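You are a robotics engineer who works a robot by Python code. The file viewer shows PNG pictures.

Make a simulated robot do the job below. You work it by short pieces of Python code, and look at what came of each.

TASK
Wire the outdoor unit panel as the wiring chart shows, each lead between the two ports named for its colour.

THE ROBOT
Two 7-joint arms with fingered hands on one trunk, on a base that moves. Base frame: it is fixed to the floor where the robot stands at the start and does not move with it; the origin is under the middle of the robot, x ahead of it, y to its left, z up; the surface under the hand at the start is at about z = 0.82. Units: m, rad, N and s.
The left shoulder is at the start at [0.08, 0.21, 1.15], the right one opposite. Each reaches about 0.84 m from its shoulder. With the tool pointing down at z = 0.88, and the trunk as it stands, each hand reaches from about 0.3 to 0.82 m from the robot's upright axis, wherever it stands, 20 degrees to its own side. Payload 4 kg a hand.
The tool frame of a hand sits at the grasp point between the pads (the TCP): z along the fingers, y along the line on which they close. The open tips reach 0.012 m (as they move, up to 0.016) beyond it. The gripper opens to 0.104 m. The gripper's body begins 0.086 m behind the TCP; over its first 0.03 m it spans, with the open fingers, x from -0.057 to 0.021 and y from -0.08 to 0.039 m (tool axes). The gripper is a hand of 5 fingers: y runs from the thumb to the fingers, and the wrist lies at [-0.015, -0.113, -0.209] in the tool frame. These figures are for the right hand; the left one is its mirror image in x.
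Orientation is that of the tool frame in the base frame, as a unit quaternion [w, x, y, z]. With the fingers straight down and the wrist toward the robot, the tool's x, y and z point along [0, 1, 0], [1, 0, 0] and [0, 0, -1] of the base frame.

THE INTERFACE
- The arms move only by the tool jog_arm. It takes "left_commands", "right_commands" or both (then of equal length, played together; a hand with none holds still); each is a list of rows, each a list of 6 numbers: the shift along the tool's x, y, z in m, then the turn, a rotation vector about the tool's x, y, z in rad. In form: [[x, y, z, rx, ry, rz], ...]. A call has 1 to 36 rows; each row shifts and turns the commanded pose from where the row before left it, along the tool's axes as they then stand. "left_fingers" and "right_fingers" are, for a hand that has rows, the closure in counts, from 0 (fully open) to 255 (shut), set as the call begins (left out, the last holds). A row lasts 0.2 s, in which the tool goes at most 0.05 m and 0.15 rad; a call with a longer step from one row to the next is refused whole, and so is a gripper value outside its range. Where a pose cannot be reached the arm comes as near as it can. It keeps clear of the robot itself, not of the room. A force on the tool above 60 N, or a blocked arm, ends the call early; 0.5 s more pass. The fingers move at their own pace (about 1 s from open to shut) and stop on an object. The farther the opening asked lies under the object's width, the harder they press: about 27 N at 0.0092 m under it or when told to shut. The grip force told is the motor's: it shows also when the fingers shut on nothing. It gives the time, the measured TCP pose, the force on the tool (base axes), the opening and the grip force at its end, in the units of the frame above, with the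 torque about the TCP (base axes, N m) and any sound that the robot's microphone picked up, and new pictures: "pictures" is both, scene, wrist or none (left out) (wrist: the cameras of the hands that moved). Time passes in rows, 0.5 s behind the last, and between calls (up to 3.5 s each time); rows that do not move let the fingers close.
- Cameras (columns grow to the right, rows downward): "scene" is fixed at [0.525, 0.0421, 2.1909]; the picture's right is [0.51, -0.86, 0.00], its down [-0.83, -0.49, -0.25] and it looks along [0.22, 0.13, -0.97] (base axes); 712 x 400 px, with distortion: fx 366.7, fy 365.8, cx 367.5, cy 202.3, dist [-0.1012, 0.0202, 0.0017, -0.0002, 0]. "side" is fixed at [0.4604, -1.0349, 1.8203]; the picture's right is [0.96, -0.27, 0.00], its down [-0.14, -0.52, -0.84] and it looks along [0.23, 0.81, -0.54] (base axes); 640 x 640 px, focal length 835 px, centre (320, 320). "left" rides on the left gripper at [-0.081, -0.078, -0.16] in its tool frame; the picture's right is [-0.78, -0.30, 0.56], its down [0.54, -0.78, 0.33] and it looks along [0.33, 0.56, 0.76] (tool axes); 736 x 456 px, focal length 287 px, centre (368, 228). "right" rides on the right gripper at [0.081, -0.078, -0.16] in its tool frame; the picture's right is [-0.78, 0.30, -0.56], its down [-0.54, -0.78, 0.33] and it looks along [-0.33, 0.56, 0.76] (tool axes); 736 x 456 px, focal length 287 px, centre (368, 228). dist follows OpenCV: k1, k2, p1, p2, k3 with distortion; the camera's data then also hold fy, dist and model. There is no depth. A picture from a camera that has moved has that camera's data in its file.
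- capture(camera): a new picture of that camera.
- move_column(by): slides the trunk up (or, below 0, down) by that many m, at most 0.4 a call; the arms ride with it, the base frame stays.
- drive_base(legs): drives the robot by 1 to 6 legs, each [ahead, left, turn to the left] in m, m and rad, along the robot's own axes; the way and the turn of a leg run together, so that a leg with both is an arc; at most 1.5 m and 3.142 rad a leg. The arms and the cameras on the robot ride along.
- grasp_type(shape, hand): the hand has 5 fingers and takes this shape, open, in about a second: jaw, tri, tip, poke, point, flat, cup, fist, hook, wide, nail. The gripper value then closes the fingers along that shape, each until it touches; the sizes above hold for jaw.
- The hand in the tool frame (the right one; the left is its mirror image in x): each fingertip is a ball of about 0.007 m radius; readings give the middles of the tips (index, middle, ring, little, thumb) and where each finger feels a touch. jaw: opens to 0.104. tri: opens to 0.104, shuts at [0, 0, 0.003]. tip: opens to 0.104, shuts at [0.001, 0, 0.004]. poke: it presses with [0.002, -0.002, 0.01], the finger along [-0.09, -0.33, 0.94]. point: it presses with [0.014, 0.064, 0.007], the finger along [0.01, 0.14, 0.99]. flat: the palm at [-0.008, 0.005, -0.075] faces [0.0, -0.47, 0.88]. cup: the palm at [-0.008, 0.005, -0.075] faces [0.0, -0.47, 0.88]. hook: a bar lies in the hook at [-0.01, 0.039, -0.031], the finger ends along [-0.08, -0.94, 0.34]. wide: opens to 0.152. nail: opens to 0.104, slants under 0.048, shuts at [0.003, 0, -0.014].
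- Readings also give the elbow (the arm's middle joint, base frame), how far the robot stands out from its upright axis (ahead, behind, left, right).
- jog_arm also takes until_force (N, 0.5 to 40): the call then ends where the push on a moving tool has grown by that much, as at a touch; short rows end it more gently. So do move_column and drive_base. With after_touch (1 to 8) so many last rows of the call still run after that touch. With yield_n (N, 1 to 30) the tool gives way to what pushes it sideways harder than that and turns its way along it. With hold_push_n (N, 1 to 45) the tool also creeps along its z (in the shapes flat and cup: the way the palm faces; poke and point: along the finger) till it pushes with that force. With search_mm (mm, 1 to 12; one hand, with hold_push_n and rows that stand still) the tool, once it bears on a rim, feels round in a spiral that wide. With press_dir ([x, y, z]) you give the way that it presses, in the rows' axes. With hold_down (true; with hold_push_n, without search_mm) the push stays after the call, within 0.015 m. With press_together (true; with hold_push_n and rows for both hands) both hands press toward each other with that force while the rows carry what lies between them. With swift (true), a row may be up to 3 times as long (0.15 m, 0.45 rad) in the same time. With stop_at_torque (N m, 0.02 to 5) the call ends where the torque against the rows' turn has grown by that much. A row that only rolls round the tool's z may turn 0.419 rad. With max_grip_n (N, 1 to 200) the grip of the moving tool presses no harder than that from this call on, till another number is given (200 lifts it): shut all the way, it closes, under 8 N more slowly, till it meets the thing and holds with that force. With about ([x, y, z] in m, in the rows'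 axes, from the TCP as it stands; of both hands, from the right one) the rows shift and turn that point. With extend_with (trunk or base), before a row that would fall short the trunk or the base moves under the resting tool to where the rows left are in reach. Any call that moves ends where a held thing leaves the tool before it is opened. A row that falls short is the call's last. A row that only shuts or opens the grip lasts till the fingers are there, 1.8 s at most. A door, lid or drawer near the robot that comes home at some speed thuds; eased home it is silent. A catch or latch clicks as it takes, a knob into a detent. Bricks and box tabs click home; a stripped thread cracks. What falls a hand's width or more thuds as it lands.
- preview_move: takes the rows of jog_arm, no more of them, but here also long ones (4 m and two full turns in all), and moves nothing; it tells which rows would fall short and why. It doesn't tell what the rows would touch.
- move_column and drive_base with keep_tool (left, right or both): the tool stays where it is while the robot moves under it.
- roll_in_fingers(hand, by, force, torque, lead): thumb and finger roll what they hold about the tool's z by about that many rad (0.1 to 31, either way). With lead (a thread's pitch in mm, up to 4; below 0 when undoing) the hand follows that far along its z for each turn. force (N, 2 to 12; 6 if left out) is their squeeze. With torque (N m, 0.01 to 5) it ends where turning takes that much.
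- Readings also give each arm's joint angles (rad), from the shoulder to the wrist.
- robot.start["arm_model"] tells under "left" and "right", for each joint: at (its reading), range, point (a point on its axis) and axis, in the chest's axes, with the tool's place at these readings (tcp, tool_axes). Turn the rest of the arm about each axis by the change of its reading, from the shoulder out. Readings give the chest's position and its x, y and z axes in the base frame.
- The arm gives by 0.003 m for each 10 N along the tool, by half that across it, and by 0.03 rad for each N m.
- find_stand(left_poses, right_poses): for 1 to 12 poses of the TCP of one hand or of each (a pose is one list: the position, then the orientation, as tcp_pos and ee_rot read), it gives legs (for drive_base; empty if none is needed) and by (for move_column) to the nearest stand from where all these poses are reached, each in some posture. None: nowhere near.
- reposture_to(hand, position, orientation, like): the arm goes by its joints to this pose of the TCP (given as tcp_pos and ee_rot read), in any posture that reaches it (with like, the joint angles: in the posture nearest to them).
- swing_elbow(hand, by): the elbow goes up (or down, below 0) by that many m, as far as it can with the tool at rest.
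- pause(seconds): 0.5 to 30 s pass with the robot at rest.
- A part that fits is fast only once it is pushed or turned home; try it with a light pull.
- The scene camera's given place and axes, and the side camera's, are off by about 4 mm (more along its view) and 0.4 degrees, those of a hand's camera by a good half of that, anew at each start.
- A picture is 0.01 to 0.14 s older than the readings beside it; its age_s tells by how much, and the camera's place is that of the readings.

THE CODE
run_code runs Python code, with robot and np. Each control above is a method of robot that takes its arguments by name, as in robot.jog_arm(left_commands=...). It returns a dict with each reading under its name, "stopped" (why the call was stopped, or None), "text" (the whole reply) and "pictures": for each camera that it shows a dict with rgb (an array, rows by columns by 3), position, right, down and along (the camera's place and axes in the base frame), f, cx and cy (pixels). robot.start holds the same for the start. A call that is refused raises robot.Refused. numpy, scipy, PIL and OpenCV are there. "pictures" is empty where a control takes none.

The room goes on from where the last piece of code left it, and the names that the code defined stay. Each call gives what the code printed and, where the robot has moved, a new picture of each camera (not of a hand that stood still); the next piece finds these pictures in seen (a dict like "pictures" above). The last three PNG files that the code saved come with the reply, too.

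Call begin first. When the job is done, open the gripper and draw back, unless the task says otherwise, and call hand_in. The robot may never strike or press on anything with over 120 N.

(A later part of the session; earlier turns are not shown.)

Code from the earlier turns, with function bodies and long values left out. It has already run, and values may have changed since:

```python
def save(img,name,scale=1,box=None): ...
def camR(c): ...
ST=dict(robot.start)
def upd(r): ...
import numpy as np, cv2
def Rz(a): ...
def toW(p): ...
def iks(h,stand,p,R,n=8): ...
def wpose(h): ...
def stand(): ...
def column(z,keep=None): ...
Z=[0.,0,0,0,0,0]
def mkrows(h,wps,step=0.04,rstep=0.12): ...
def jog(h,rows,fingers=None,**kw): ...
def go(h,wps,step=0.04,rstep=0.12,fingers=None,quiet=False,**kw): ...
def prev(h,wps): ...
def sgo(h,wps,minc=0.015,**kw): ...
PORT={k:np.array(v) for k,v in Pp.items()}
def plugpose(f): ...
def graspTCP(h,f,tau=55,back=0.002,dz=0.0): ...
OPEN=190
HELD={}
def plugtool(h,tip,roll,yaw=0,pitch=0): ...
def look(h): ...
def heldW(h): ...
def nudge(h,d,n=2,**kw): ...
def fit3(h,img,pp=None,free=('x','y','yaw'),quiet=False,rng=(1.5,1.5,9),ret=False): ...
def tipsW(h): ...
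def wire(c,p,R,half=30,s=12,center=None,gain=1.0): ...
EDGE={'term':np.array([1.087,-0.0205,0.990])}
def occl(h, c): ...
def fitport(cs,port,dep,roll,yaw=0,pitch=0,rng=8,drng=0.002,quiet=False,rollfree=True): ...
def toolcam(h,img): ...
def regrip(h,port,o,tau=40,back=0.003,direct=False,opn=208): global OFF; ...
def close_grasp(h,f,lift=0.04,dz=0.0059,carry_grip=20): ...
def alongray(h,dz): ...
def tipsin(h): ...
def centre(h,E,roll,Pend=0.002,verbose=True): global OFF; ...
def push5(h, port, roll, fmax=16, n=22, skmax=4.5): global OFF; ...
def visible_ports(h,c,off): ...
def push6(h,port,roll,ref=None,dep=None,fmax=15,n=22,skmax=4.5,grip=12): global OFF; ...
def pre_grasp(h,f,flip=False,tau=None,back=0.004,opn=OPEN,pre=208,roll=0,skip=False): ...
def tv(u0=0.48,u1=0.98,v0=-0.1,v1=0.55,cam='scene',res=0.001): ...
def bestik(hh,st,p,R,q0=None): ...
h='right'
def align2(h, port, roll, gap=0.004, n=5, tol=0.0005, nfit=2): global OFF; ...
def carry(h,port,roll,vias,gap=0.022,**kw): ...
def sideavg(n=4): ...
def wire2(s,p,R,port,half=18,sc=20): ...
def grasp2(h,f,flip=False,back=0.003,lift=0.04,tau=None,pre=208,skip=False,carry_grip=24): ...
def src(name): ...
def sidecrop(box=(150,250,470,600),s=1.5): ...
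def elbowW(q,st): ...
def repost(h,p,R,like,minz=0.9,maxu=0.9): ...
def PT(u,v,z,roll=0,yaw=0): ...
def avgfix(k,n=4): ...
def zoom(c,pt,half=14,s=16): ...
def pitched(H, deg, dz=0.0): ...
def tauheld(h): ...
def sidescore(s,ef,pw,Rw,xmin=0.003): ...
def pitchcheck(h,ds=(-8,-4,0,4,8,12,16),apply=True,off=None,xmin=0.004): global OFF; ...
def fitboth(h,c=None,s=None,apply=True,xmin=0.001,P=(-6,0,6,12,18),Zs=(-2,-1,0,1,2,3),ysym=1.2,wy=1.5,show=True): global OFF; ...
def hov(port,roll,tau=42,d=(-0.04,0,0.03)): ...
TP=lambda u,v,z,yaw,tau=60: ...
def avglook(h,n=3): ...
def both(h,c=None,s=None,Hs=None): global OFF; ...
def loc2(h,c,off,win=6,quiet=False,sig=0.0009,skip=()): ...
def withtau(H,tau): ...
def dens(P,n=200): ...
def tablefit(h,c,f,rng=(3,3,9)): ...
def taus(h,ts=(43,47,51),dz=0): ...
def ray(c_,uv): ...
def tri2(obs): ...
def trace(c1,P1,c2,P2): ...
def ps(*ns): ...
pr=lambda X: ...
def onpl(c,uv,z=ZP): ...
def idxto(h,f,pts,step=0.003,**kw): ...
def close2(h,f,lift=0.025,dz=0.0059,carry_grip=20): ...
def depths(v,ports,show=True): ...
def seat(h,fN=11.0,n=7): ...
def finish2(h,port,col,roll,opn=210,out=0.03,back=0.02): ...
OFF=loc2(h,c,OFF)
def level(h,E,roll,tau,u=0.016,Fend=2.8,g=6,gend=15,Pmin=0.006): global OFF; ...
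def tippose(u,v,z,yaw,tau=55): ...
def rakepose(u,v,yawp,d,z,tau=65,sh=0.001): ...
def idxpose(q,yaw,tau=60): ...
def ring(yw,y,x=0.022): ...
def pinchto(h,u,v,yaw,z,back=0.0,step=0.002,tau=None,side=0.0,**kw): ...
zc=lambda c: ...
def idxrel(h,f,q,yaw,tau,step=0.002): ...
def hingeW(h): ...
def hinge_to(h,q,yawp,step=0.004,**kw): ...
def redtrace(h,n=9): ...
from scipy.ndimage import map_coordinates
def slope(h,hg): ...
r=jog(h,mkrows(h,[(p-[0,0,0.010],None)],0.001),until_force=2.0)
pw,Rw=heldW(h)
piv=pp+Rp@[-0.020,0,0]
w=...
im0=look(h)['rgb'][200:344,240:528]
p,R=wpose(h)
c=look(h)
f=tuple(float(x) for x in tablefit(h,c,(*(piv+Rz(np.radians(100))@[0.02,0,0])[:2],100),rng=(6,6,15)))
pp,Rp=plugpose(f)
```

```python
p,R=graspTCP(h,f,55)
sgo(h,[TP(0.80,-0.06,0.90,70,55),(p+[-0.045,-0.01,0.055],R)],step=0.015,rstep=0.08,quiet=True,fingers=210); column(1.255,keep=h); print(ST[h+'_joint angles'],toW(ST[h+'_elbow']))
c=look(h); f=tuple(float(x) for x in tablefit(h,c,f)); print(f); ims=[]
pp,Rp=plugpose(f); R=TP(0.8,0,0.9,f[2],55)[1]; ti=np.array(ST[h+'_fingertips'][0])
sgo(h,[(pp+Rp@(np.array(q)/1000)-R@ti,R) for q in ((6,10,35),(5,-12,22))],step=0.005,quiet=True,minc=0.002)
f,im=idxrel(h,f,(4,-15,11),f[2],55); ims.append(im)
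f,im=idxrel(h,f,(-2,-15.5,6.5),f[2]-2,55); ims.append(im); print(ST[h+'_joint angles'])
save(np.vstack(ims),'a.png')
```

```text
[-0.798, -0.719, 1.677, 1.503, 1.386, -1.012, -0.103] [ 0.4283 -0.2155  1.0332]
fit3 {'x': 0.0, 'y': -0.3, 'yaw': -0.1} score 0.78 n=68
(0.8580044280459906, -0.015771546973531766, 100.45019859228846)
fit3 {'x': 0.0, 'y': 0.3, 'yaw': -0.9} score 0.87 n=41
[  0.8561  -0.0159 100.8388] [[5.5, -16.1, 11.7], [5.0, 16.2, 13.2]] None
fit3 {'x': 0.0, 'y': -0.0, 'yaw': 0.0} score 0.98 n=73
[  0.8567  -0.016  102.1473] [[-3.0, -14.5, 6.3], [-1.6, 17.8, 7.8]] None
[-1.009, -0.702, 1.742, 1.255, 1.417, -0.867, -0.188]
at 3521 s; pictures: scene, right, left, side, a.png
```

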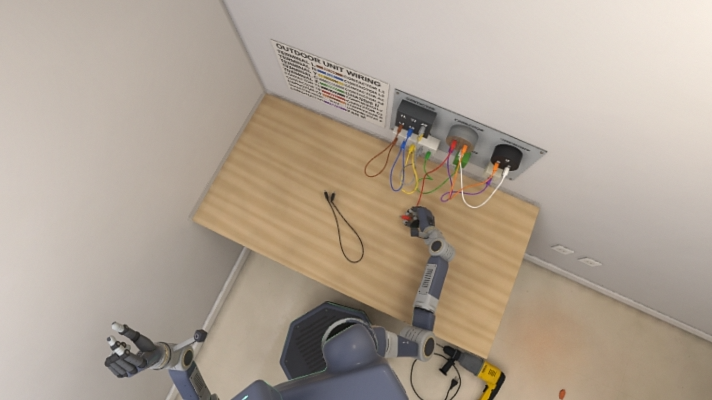

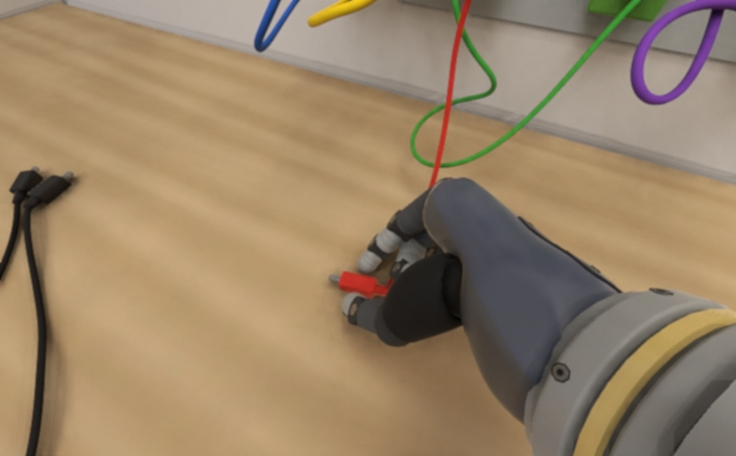

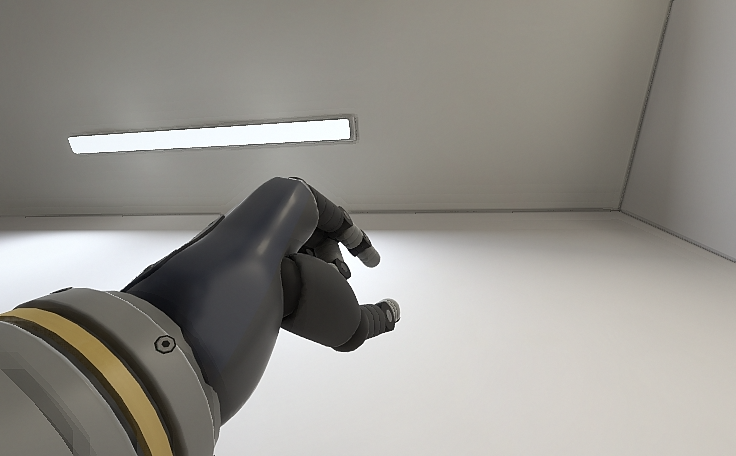

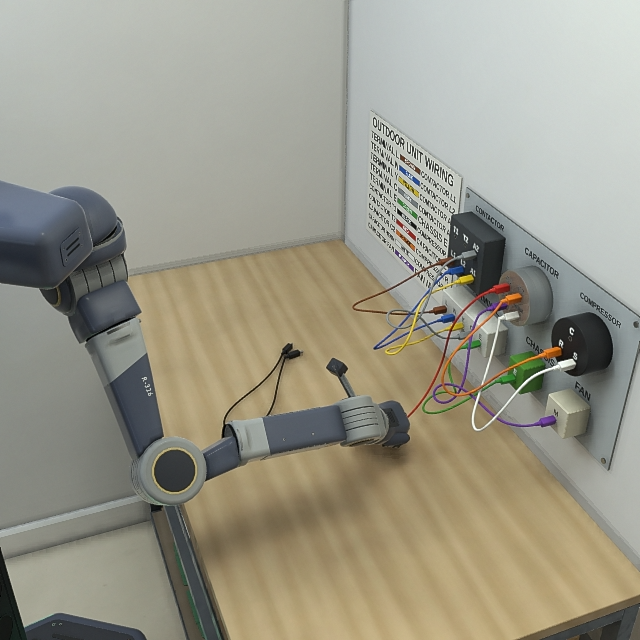

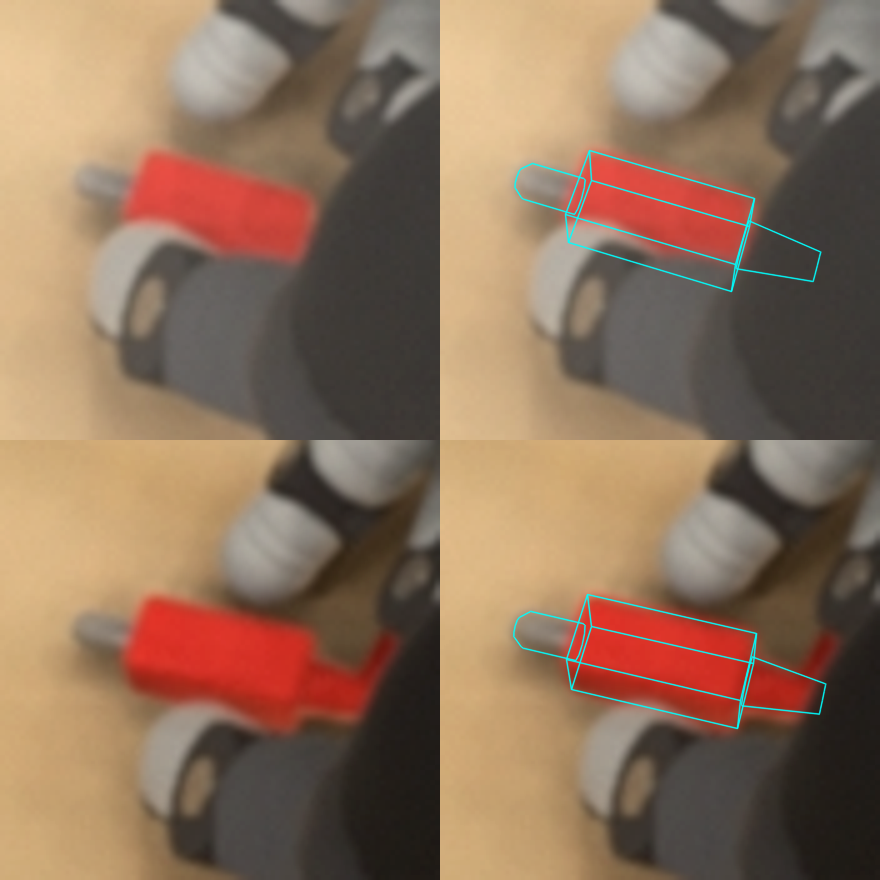

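```python
f,im=idxrel(h,f,(-5,-15.5,6.5),f[2],46); save(im,'a.png'); print(ST[h+'_joint angles'])
```

```text
fit3 {'x': -0.0, 'y': -0.1, 'yaw': 0.5} score 1.02 n=68
[  0.8592  -0.0175 105.9434] [[-5.2, -14.3, 7.7], [-4.0, 18.0, 9.0]] None
[-1.1, -0.714, 1.862, 1.052, 1.676, -0.997, -0.415]
at 3523 s; pictures: scene, right, side, a.png
```

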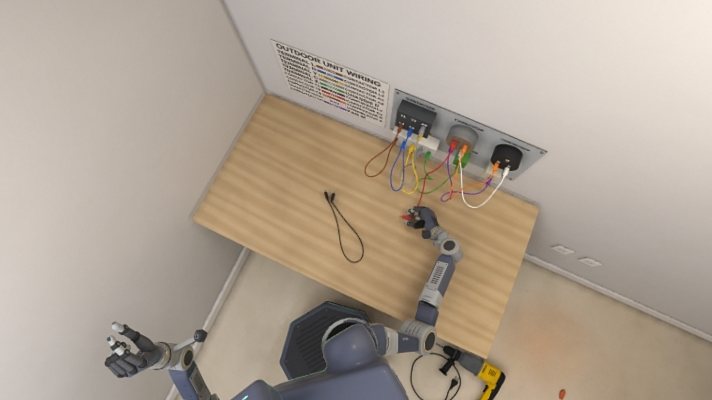

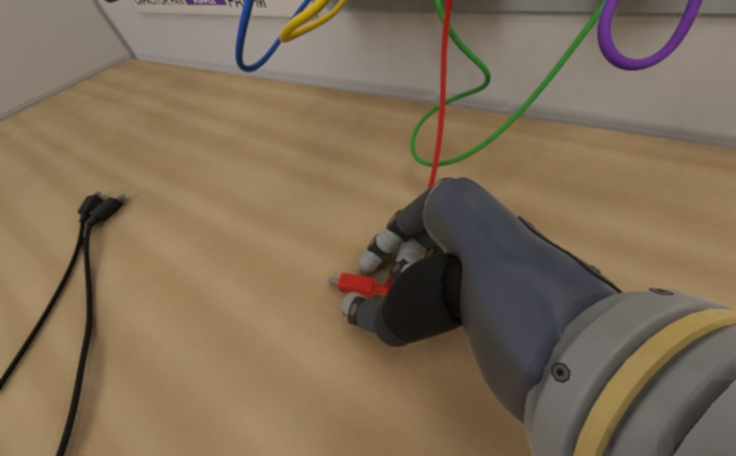

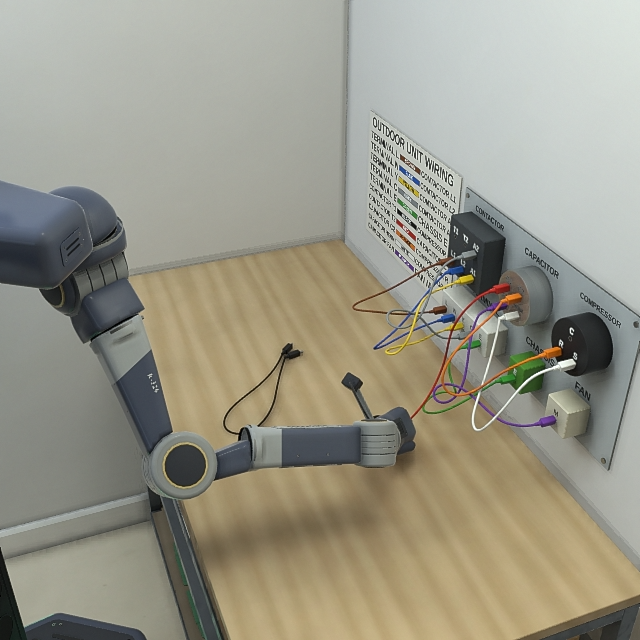

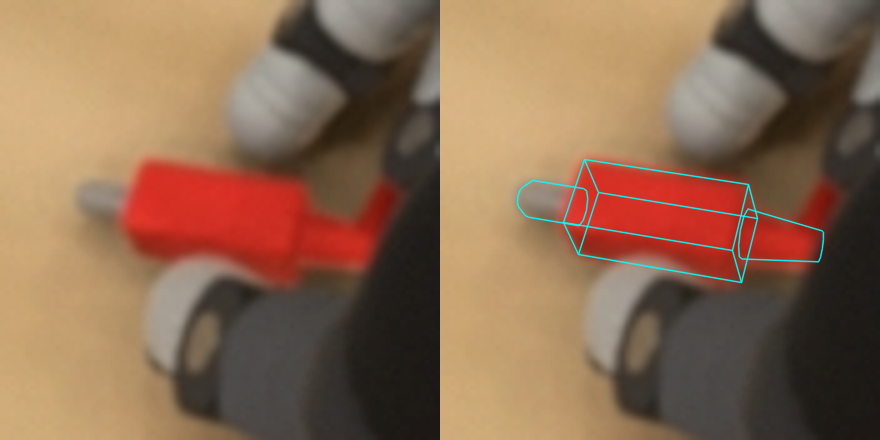

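```python
pre_grasp(h,(f[0],f[1],f[2]-1),tau=46,back=0.005,skip=True,pre=210)
F=toW(ST[h+'_mean force'])
if F[2]>1.3: nudge(h,[0,0,(F[2]-1.0)*0.0005],2)
c=look(h); f=tuple(float(x) for x in tablefit(h,c,f)); pp,Rp=plugpose(f); print(f,((tipsW(h)[[0,4]]-pp)@Rp*1000).round(1).tolist())
im0=wire(c,*plugpose(f),half=40,s=6,gain=1.1)
im=close2(h,f,lift=0.02); save(np.vstack([im0,im]),'a.png'); print(ST[h+'_touch'],np.array(ST[h+'_fingertips'])[[0,4]]*1000)
```

```text
touch 1.0/1.2N 1.8/2.6N {4: [-2.0, 2.0, -10.0]} tips z [8.4 9.4]
fit3 {'x': -0.1, 'y': 0.0, 'yaw': -0.2} score 1.04 n=75
(0.8591365605221515, -0.017986470951881238, 104.0409623271331) [[-3.5, -15.8, 2.6], [-4.3, 16.9, 3.6]]
fit3 {'x': 0.6, 'y': -0.3, 'yaw': 0.7} score 0.98 n=50
fit3 {'x': -0.0, 'y': -0.0, 'yaw': -0.0} score 0.98 n=53
fit3 {'x': -0.9, 'y': 0.0, 'yaw': 4.1} score 0.99 n=55
e 0.0 F [-0.1 -0.3  1.8] g 9 tips in plug frame mm [[-2.6, -10.2, 3.0], [-3.7, 12.4, 3.6]]
[[0.0001, 0.007, 0.004], None, None, None, [-0.0005, -0.0054, 0.0046]] [[  1.1  10.7   5. ]
 [ -0.8 -11.7   2.4]]
at 3533 s; pictures: scene, right, side, a.png
```

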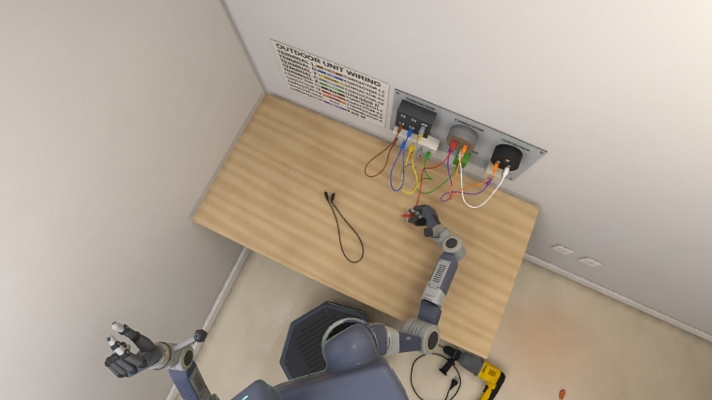

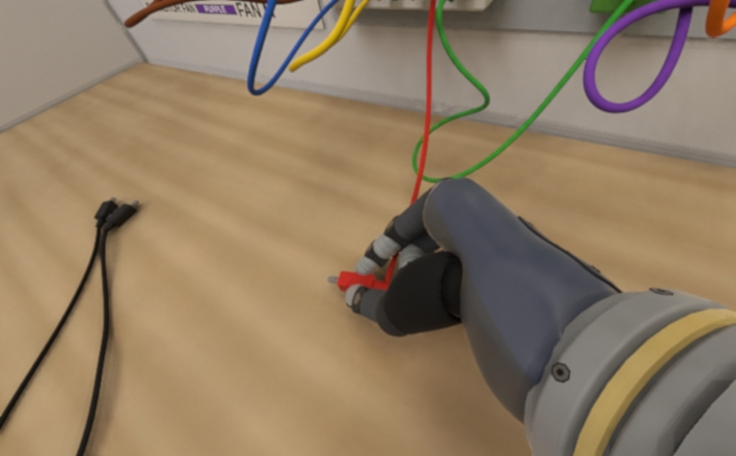

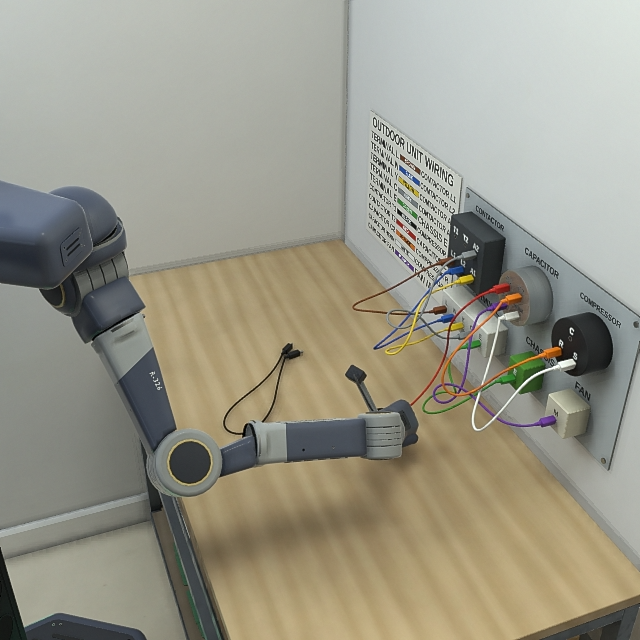

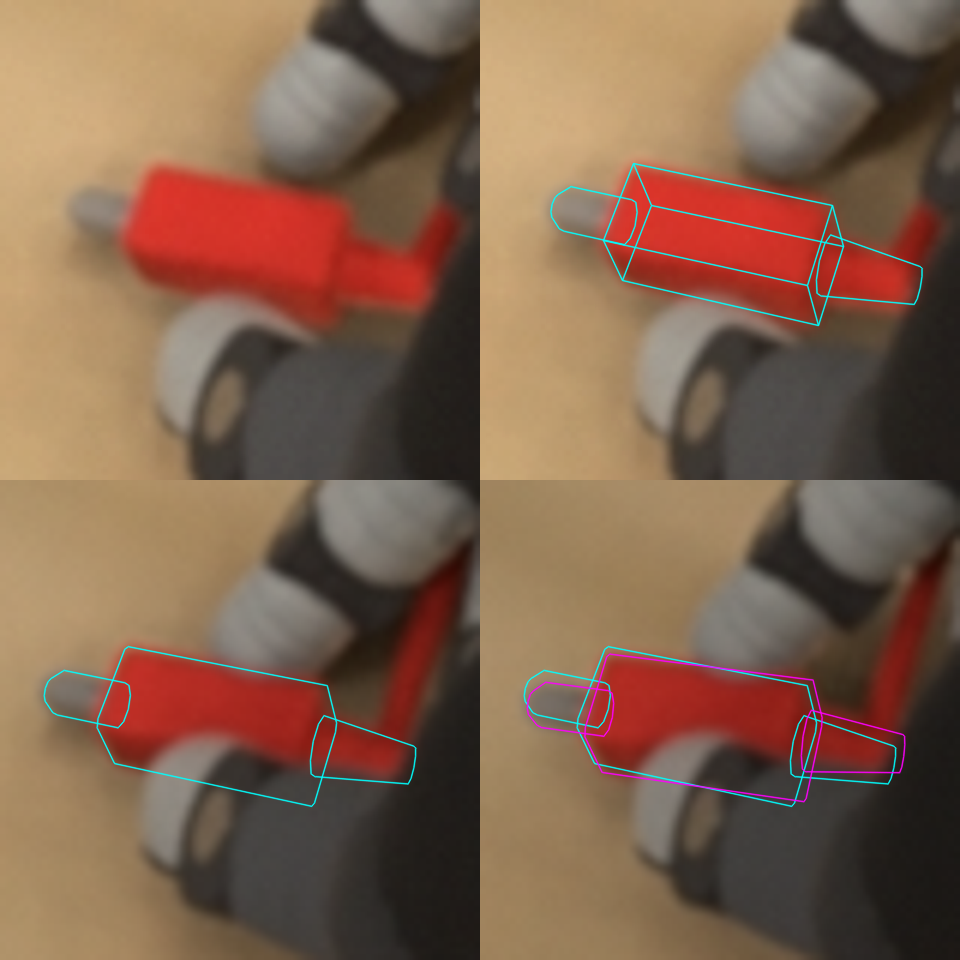

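```python
sgo(h,[PT(0.84,-0.05,0.87,0,95),PT(0.82,-0.07,0.94,0,75)],step=0.008,rstep=0.05,quiet=True,minc=0.005); column(1.29,keep=h); print(ST[h+'_joint angles'],toW(ST[h+'_elbow']))
sgo(h,[PT(0.83,-0.07,1.04,0,45),PT(0.87,-0.06,1.13,0,15)],step=0.008,rstep=0.05,quiet=True,minc=0.005); print(ST[h+'_joint angles'],toW(ST[h+'_elbow']))
c=look(h); HELD[h]=fit3(h,c['rgb']); print(tipsin(h)); save(wire(c,*heldW(h),half=32,s=7),'a.png')
```

```text
[-0.429, -0.539, 1.578, 1.723, 1.079, -0.88, 0.354] [ 0.3631 -0.1676  1.0315]
[-1.525, -0.798, 2.129, 2.016, -0.143, -1.93, 1.97] [ 0.5624 -0.1564  1.0716]
fit3 {'x': 0.1, 'y': 0.2, 'yaw': -1.4} score 0.94 n=55
[[-2.5, -10.4, 3.0], [-4.1, 12.1, 3.6]]
at 3544 s; pictures: scene, right, left, side, a.png
```

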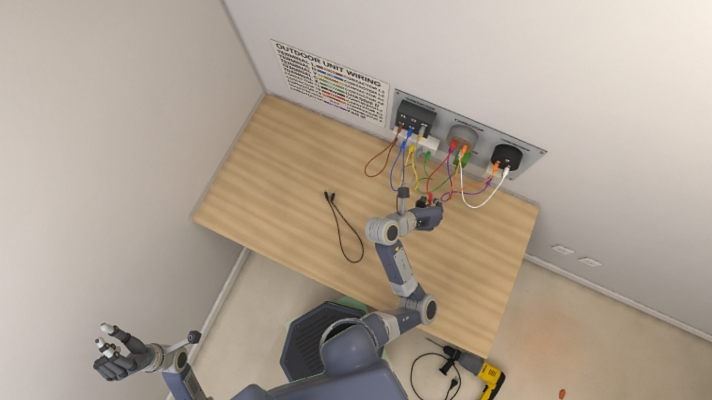

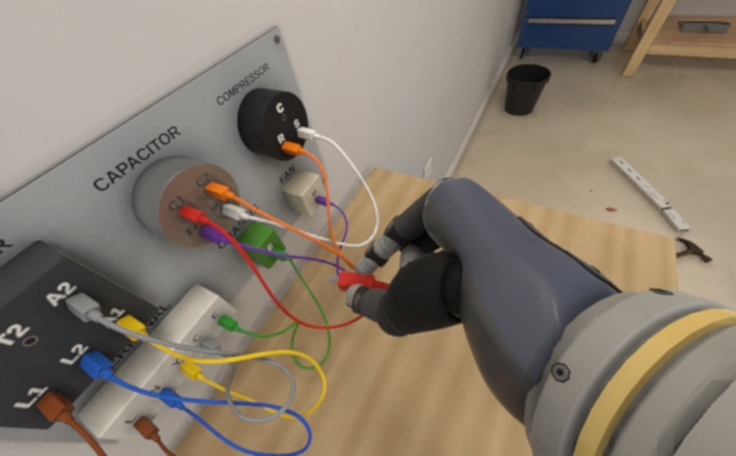

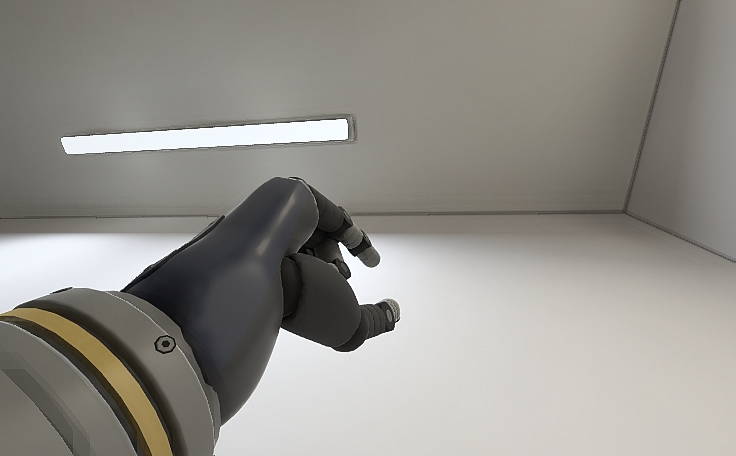

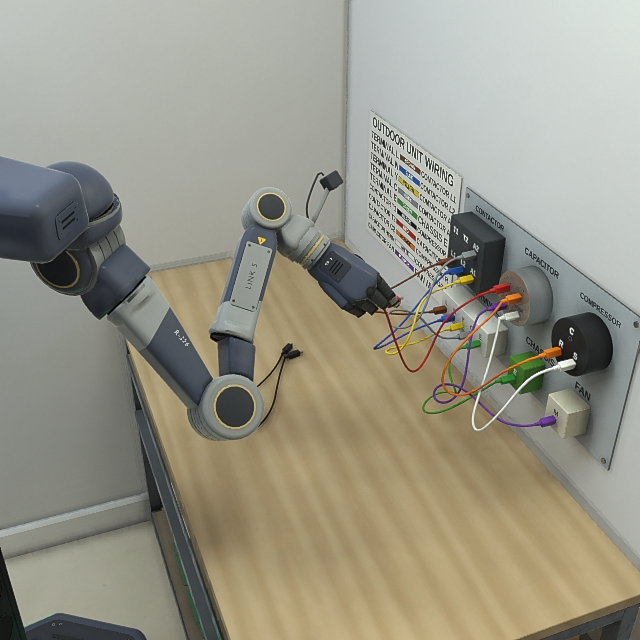

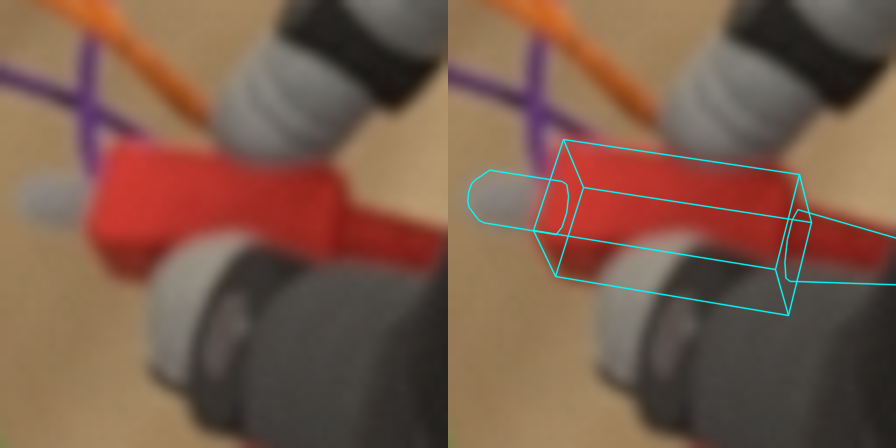

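```python
w1=[PT(0.95,-0.03,1.17,10,0),PT(1.02,-0.005,1.185,15,0)]
w2=w1+[PT(1.025,0.008,1.175,45,0),plugtool(h,EDGE['con']+[0.035,0,0.004],45)]
w3=w2+[PT(1.02,0.02,1.185,15,0),PT(1.03,0.086,1.15,-10,0),plugtool(h,PORT['T2']+[0.022,0,0],-20)]
for w in (w1,w2,w3): print(prev(h,w)['text'].split('\n')[0][:300])
pv,R=wpose(h)
for q in iks(h,stand(),pv,R,n=10): print(q.round(2),np.round(elbowW(q,stand()),2))
```

```text
right hand would fall short: row 1, 2 (row 1: joint 1, 6 at its end (1 is at the shoulder); short by 0.023 m and 0.087 rad; another posture of the arm reaches the last pose; with extend_with the robot looks for a place from which the rows are in reach)
right hand would fall short: row 1, 2, 3, 4, 5 (row 1: joint 1, 6 at its end (1 is at the shoulder); short by 0.023 m and 0.087 rad; another posture of the arm reaches the last pose; with extend_with the robot looks for a place from which the rows are in reach)
right hand would fall short: row 1, 2, 3, 4, 5, 6, 7, 8, 9 (row 1: joint 1, 6 at its end (1 is at the shoulder); short by 0.023 m and 0.087 rad; another posture of the arm reaches the last pose; with extend_with the robot looks for a place from which the rows are in reach)
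[-0.07  0.9   1.14  2.   -1.04 -1.21  1.02] [0.51 0.18 1.1 ]
[ 1.73  1.91 -1.87  2.   -2.29  1.51 -0.11] [ 0.6  -0.23  1.4 ]
[ 0.    0.8   1.01  2.    2.16  1.31 -2.06] [0.51 0.16 1.08]
[ 1.73  1.94 -1.89  2.   -2.28  1.49 -0.09] [ 0.6  -0.23  1.4 ]
[-0.07  0.89  1.13  2.    2.11  1.22 -2.12] [0.51 0.18 1.1 ]
[ 1.73  1.92 -1.88  2.   -2.29  1.5  -0.1 ] [ 0.6  -0.23  1.4 ]
[ 0.    0.8   1.01  2.    2.16  1.31 -2.06] [0.51 0.16 1.08]
[-0.2   1.44  1.56  2.   -1.24 -0.7   0.74] [0.5  0.26 1.25]
[-0.15  1.07  1.3   2.   -1.12 -1.05  0.92] [0.51 0.22 1.14]
at 3544 s; pictures: scene, side
```

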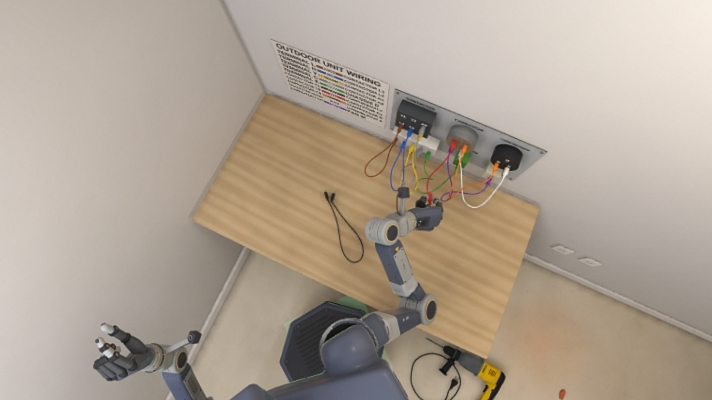

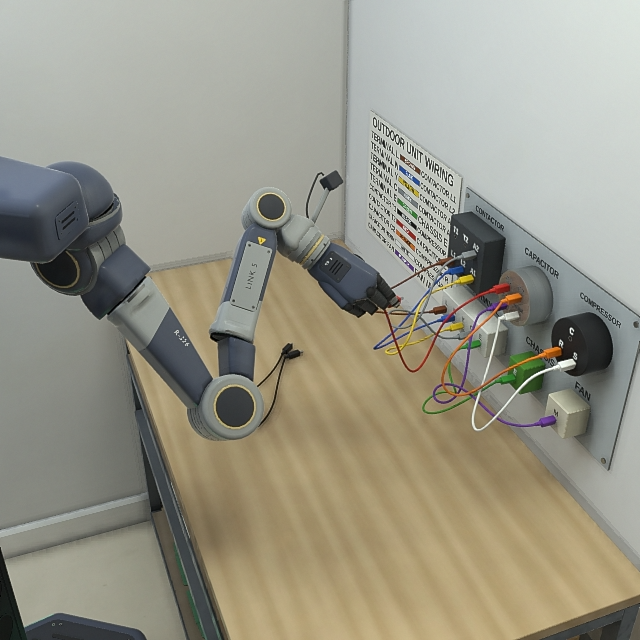

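```python
for w in ([PT(0.83,-0.07,1.04,0,45)],[PT(0.80,-0.07,0.97,0,65)],[PT(0.77,-0.06,0.97,0,45)]):
    sgo(h,w,step=0.008,rstep=0.05,quiet=True,minc=0.005); print(ST[h+'_joint angles'],toW(ST[h+'_elbow']).round(3),'chord %.3f'%np.linalg.norm(hingeW(h)-[1.05,-0.0615,1.11]))
```

```text
[-0.637, -0.337, 1.756, 2.126, 0.244, -1.204, 1.168] [ 0.393 -0.112  1.007] chord 0.247
[-0.18, -0.403, 1.438, 1.934, 0.812, -0.969, 0.546] [ 0.339 -0.121  1.017] chord 0.296
[0.335, -0.438, 0.757, 2.155, 0.208, -0.867, 1.138] [ 0.285 -0.088  1.026] chord 0.328
at 3551 s; pictures: scene, right, side
```

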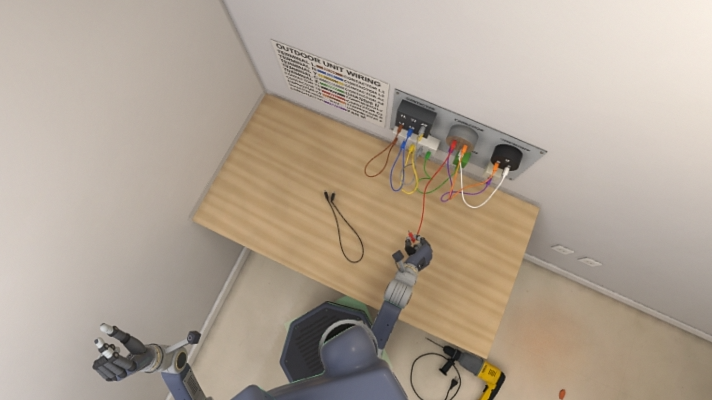

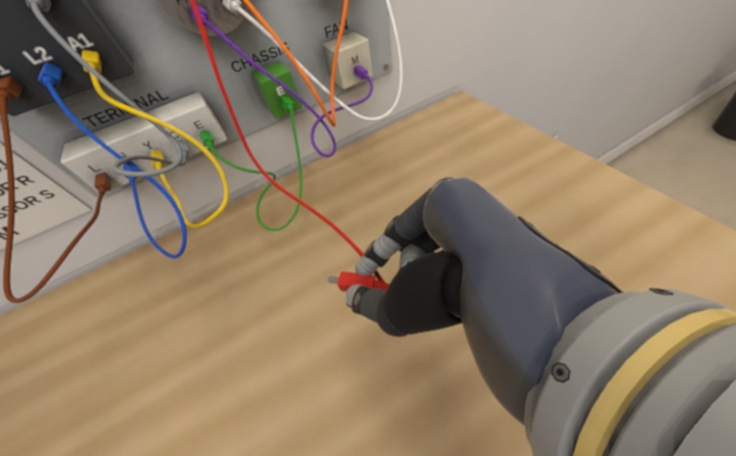

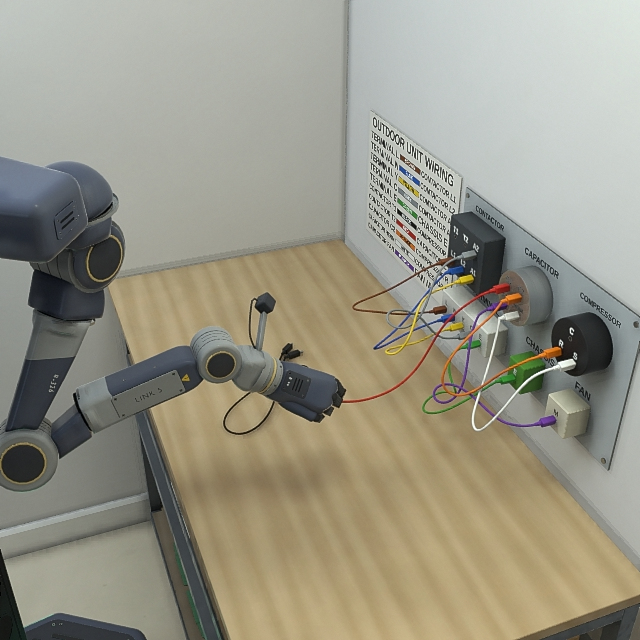

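```python
for w in ([PT(0.785,-0.06,0.99,0,22)],[PT(0.82,-0.06,1.05,0,10)],[PT(0.87,-0.06,1.13,0,0)]):
    sgo(h,w,step=0.008,rstep=0.05,quiet=True,minc=0.005); print(ST[h+'_joint angles'],toW(ST[h+'_elbow']).round(3))
for w in (w1,w2,w3): print(prev(h,w)['text'].split('\n')[0][:300])
c=look(h); HELD[h]=fit3(h,c['rgb']); print(tipsin(h)); save(wire(c,*heldW(h),half=32,s=7),'a.png')
```

```text
[0.412, -0.227, 0.407, 2.176, -0.506, -1.211, 1.707] [ 0.333 -0.057  1.001]
[0.386, 0.15, 0.379, 2.11, -0.754, -1.525, 1.658] [0.428 0.001 0.99 ]
[0.428, 0.6, 0.339, 1.902, -1.009, -1.696, 1.555] [0.539 0.066 1.034]
every row is in reach
every row is in reach
every row is in reach
fit3 {'x': 0.0, 'y': 0.5, 'yaw': -0.7} score 1.03 n=55
[[-2.3, -11.0, 3.0], [-4.3, 11.5, 3.6]]
at 3559 s; pictures: scene, right, side, a.png
```

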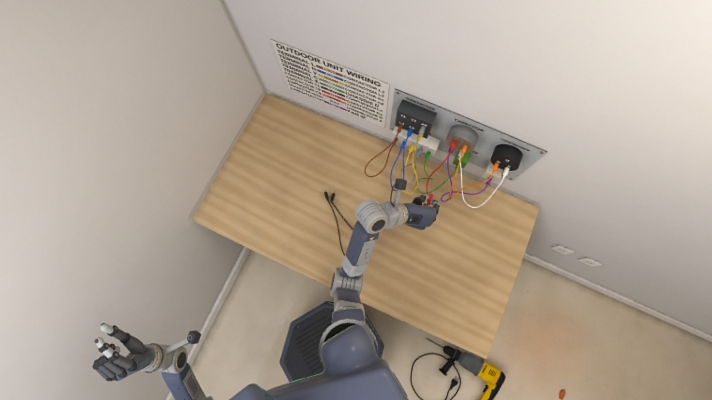

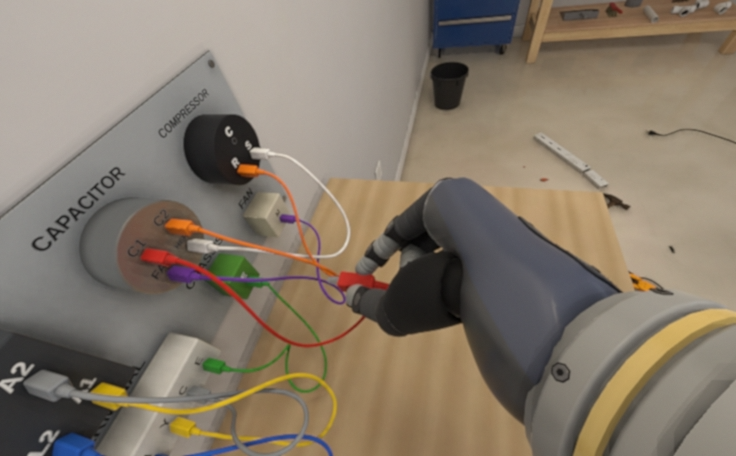

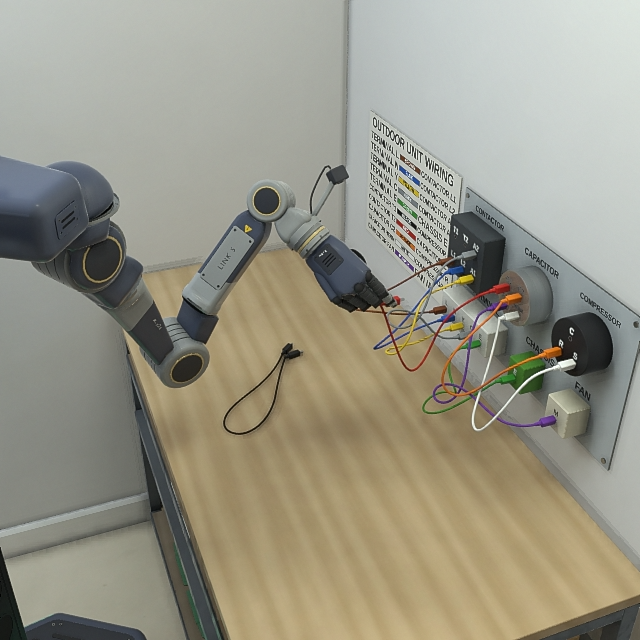

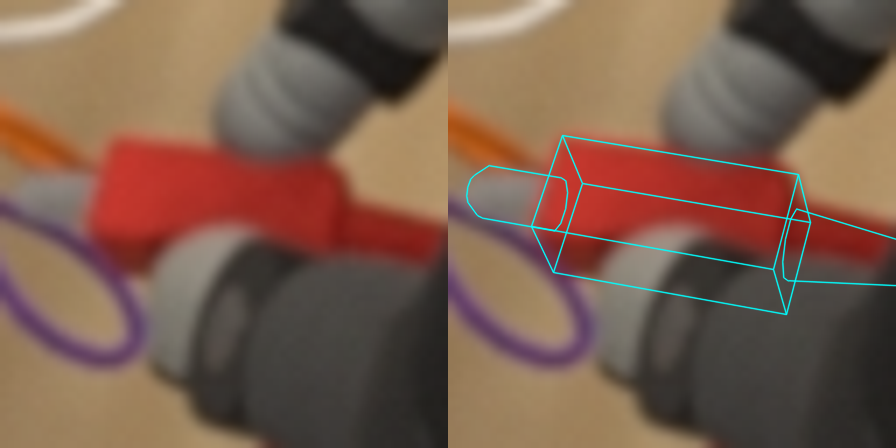

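```python
sgo(h,[PT(0.95,-0.03,1.17,10,0),PT(1.02,-0.005,1.185,18,0)],step=0.01,rstep=0.05,quiet=True,minc=0.005); print(ST[h+'_joint angles'])
c=look(h); OFF=loc2(h,c,OFF); HELD[h]=fit3(h,c['rgb']); print(tipsin(h))
im=fitboth(h,apply=True,P=(-6,-2,2,6),Zs=(-2,-1,0,1,2),xmin=0.005); save(im,'a.png')
```

```text
[0.545, 1.154, 0.424, 1.232, -0.885, -1.623, 1.73]
off [-2.4 -1.1  1.5] sd [0.5 0.4 0.7] rot [-0.01  0.02 -0.06] A2:0.98/0.1 T1:0.96/0.1 T2:0.97/0.1
fit3 {'x': -0.1, 'y': -0.4, 'yaw': 1.1} score 0.95 n=54
[[-2.4, -10.6, 3.0], [-4.0, 12.0, 3.6]]
  start -2 -2 cost -233.2 tau 47.7 [[-3.6, -9.8, 4.1], [-4.4, 12.7, 6.7]] tip [15.9 -1.2 25.1]
  start 2 -2 cost -233.1 tau 47.4 [[-3.6, -9.8, 3.9], [-4.5, 12.7, 6.7]] tip [15.9 -1.2 25.1]
  start -2 -1 cost -233.1 tau 47.3 [[-3.5, -9.8, 3.8], [-4.4, 12.7, 6.7]] tip [15.8 -1.2 25.1]
at 3565 s; pictures: scene, right, side, a.png
```

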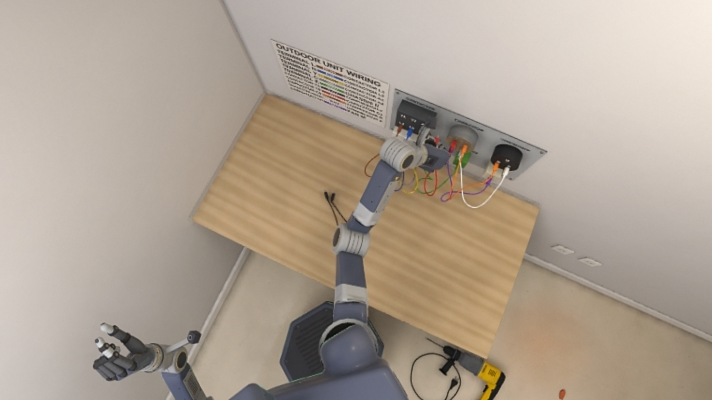

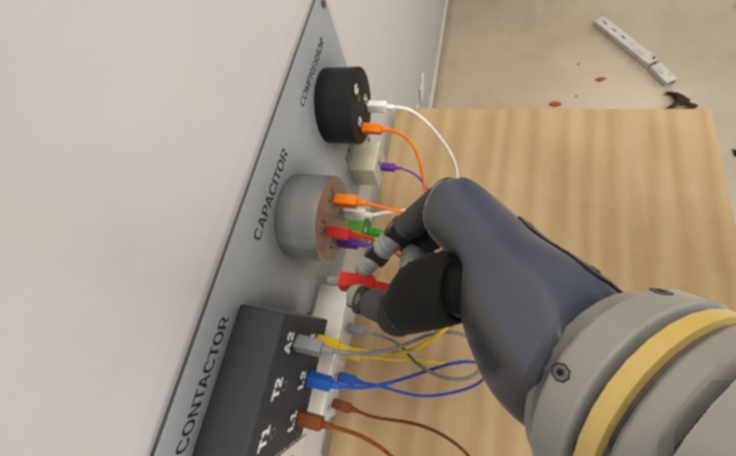

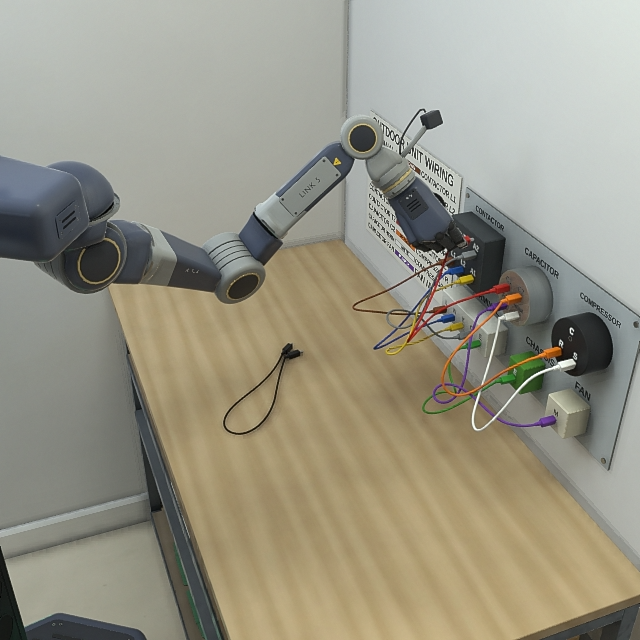

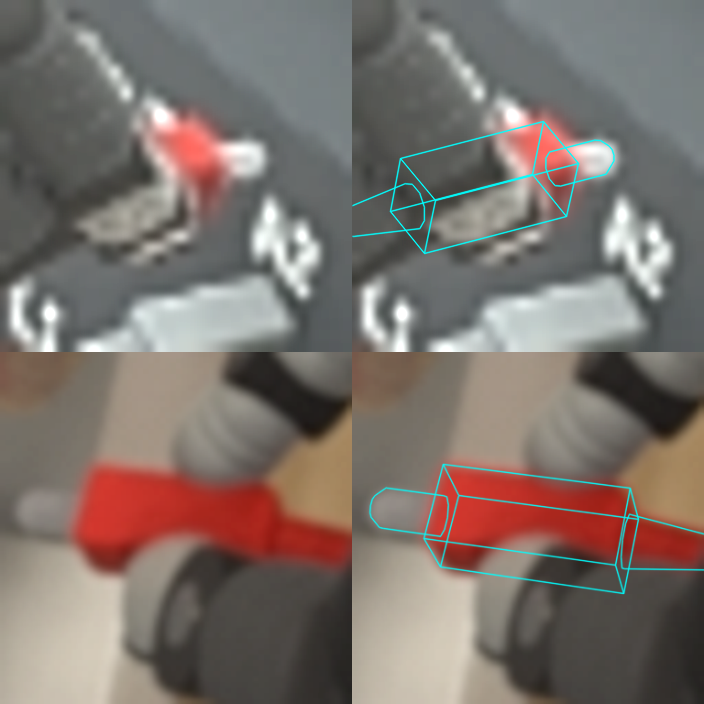

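```python
HELD[h]=pitched(HELD[h],-4)
sgo(h,[PT(1.025,0.008,1.175,45,0)],step=0.008,rstep=0.05,quiet=True,minc=0.005)
im0=centre(h,EDGE['con'],45,Pend=0.0036); print(ST[h+'_touch'],np.array(ST[h+'_fingertips'])[[0,4]]*1000)
jog(h,[Z]*2,fingers=255,max_grip_n=13)
sgo(h,[PT(1.02,-0.005,1.185,18,0)],step=0.008,rstep=0.05,quiet=True,minc=0.005)
im=fitboth(h,apply=False,P=(-4,2,8,14),Zs=(-1,0,1,2,3,4),xmin=0.004); save(im,'a.png')
```

```text
over edge [12.5 -0.4 10.6] [ 0.1 -0.1]
 over edge [13.   1.5 11.5] [ 0.1 -0.1]
 over edge [13.2 -0.2  7.4] [ 0.1 -0.1]
  -0.3/7.4/0.3N -0.7/7.7/0.1N 0.2/6.8/1.9N 0.7/6.1/2.8N -0.7/6.4/3.9N -0.8/6.2/4.2N 0.0/6.1/4.8N -0.6/5.4/5.5N -0.4/3.9/5.5N  slid 1.1
fit3 {'x': -0.0, 'y': -0.1, 'yaw': 2.1} score 1.10 n=56
 tips in plug frame mm [[-5.2, -9.6, 2.5], [-5.3, 12.5, 4.9]]
[[0.0, 0.0072, 0.0042], None, None, None, [-0.0005, -0.0052, 0.0044]] [[  0.4  11.2   5. ]
 [ -1.5 -10.8   2.6]]
  start 2 1 cost -237.4 tau 46.0 [[-5.0, -9.8, 2.1], [-4.3, 11.2, 3.9]] tip [16.7 -1.9 24.9]
  start 2 0 cost -238.3 tau 46.4 [[-5.1, -9.8, 2.2], [-4.3, 11.2, 4.1]] tip [16.7 -1.9 24.9]
  start -4 2 cost -235.8 tau 42.5 [[-4.6, -10.2, 1.3], [-4.3, 10.8, 2.2]] tip [16.1 -1.8 25. ]
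at 3600 s; pictures: scene, right, side, a.png
```

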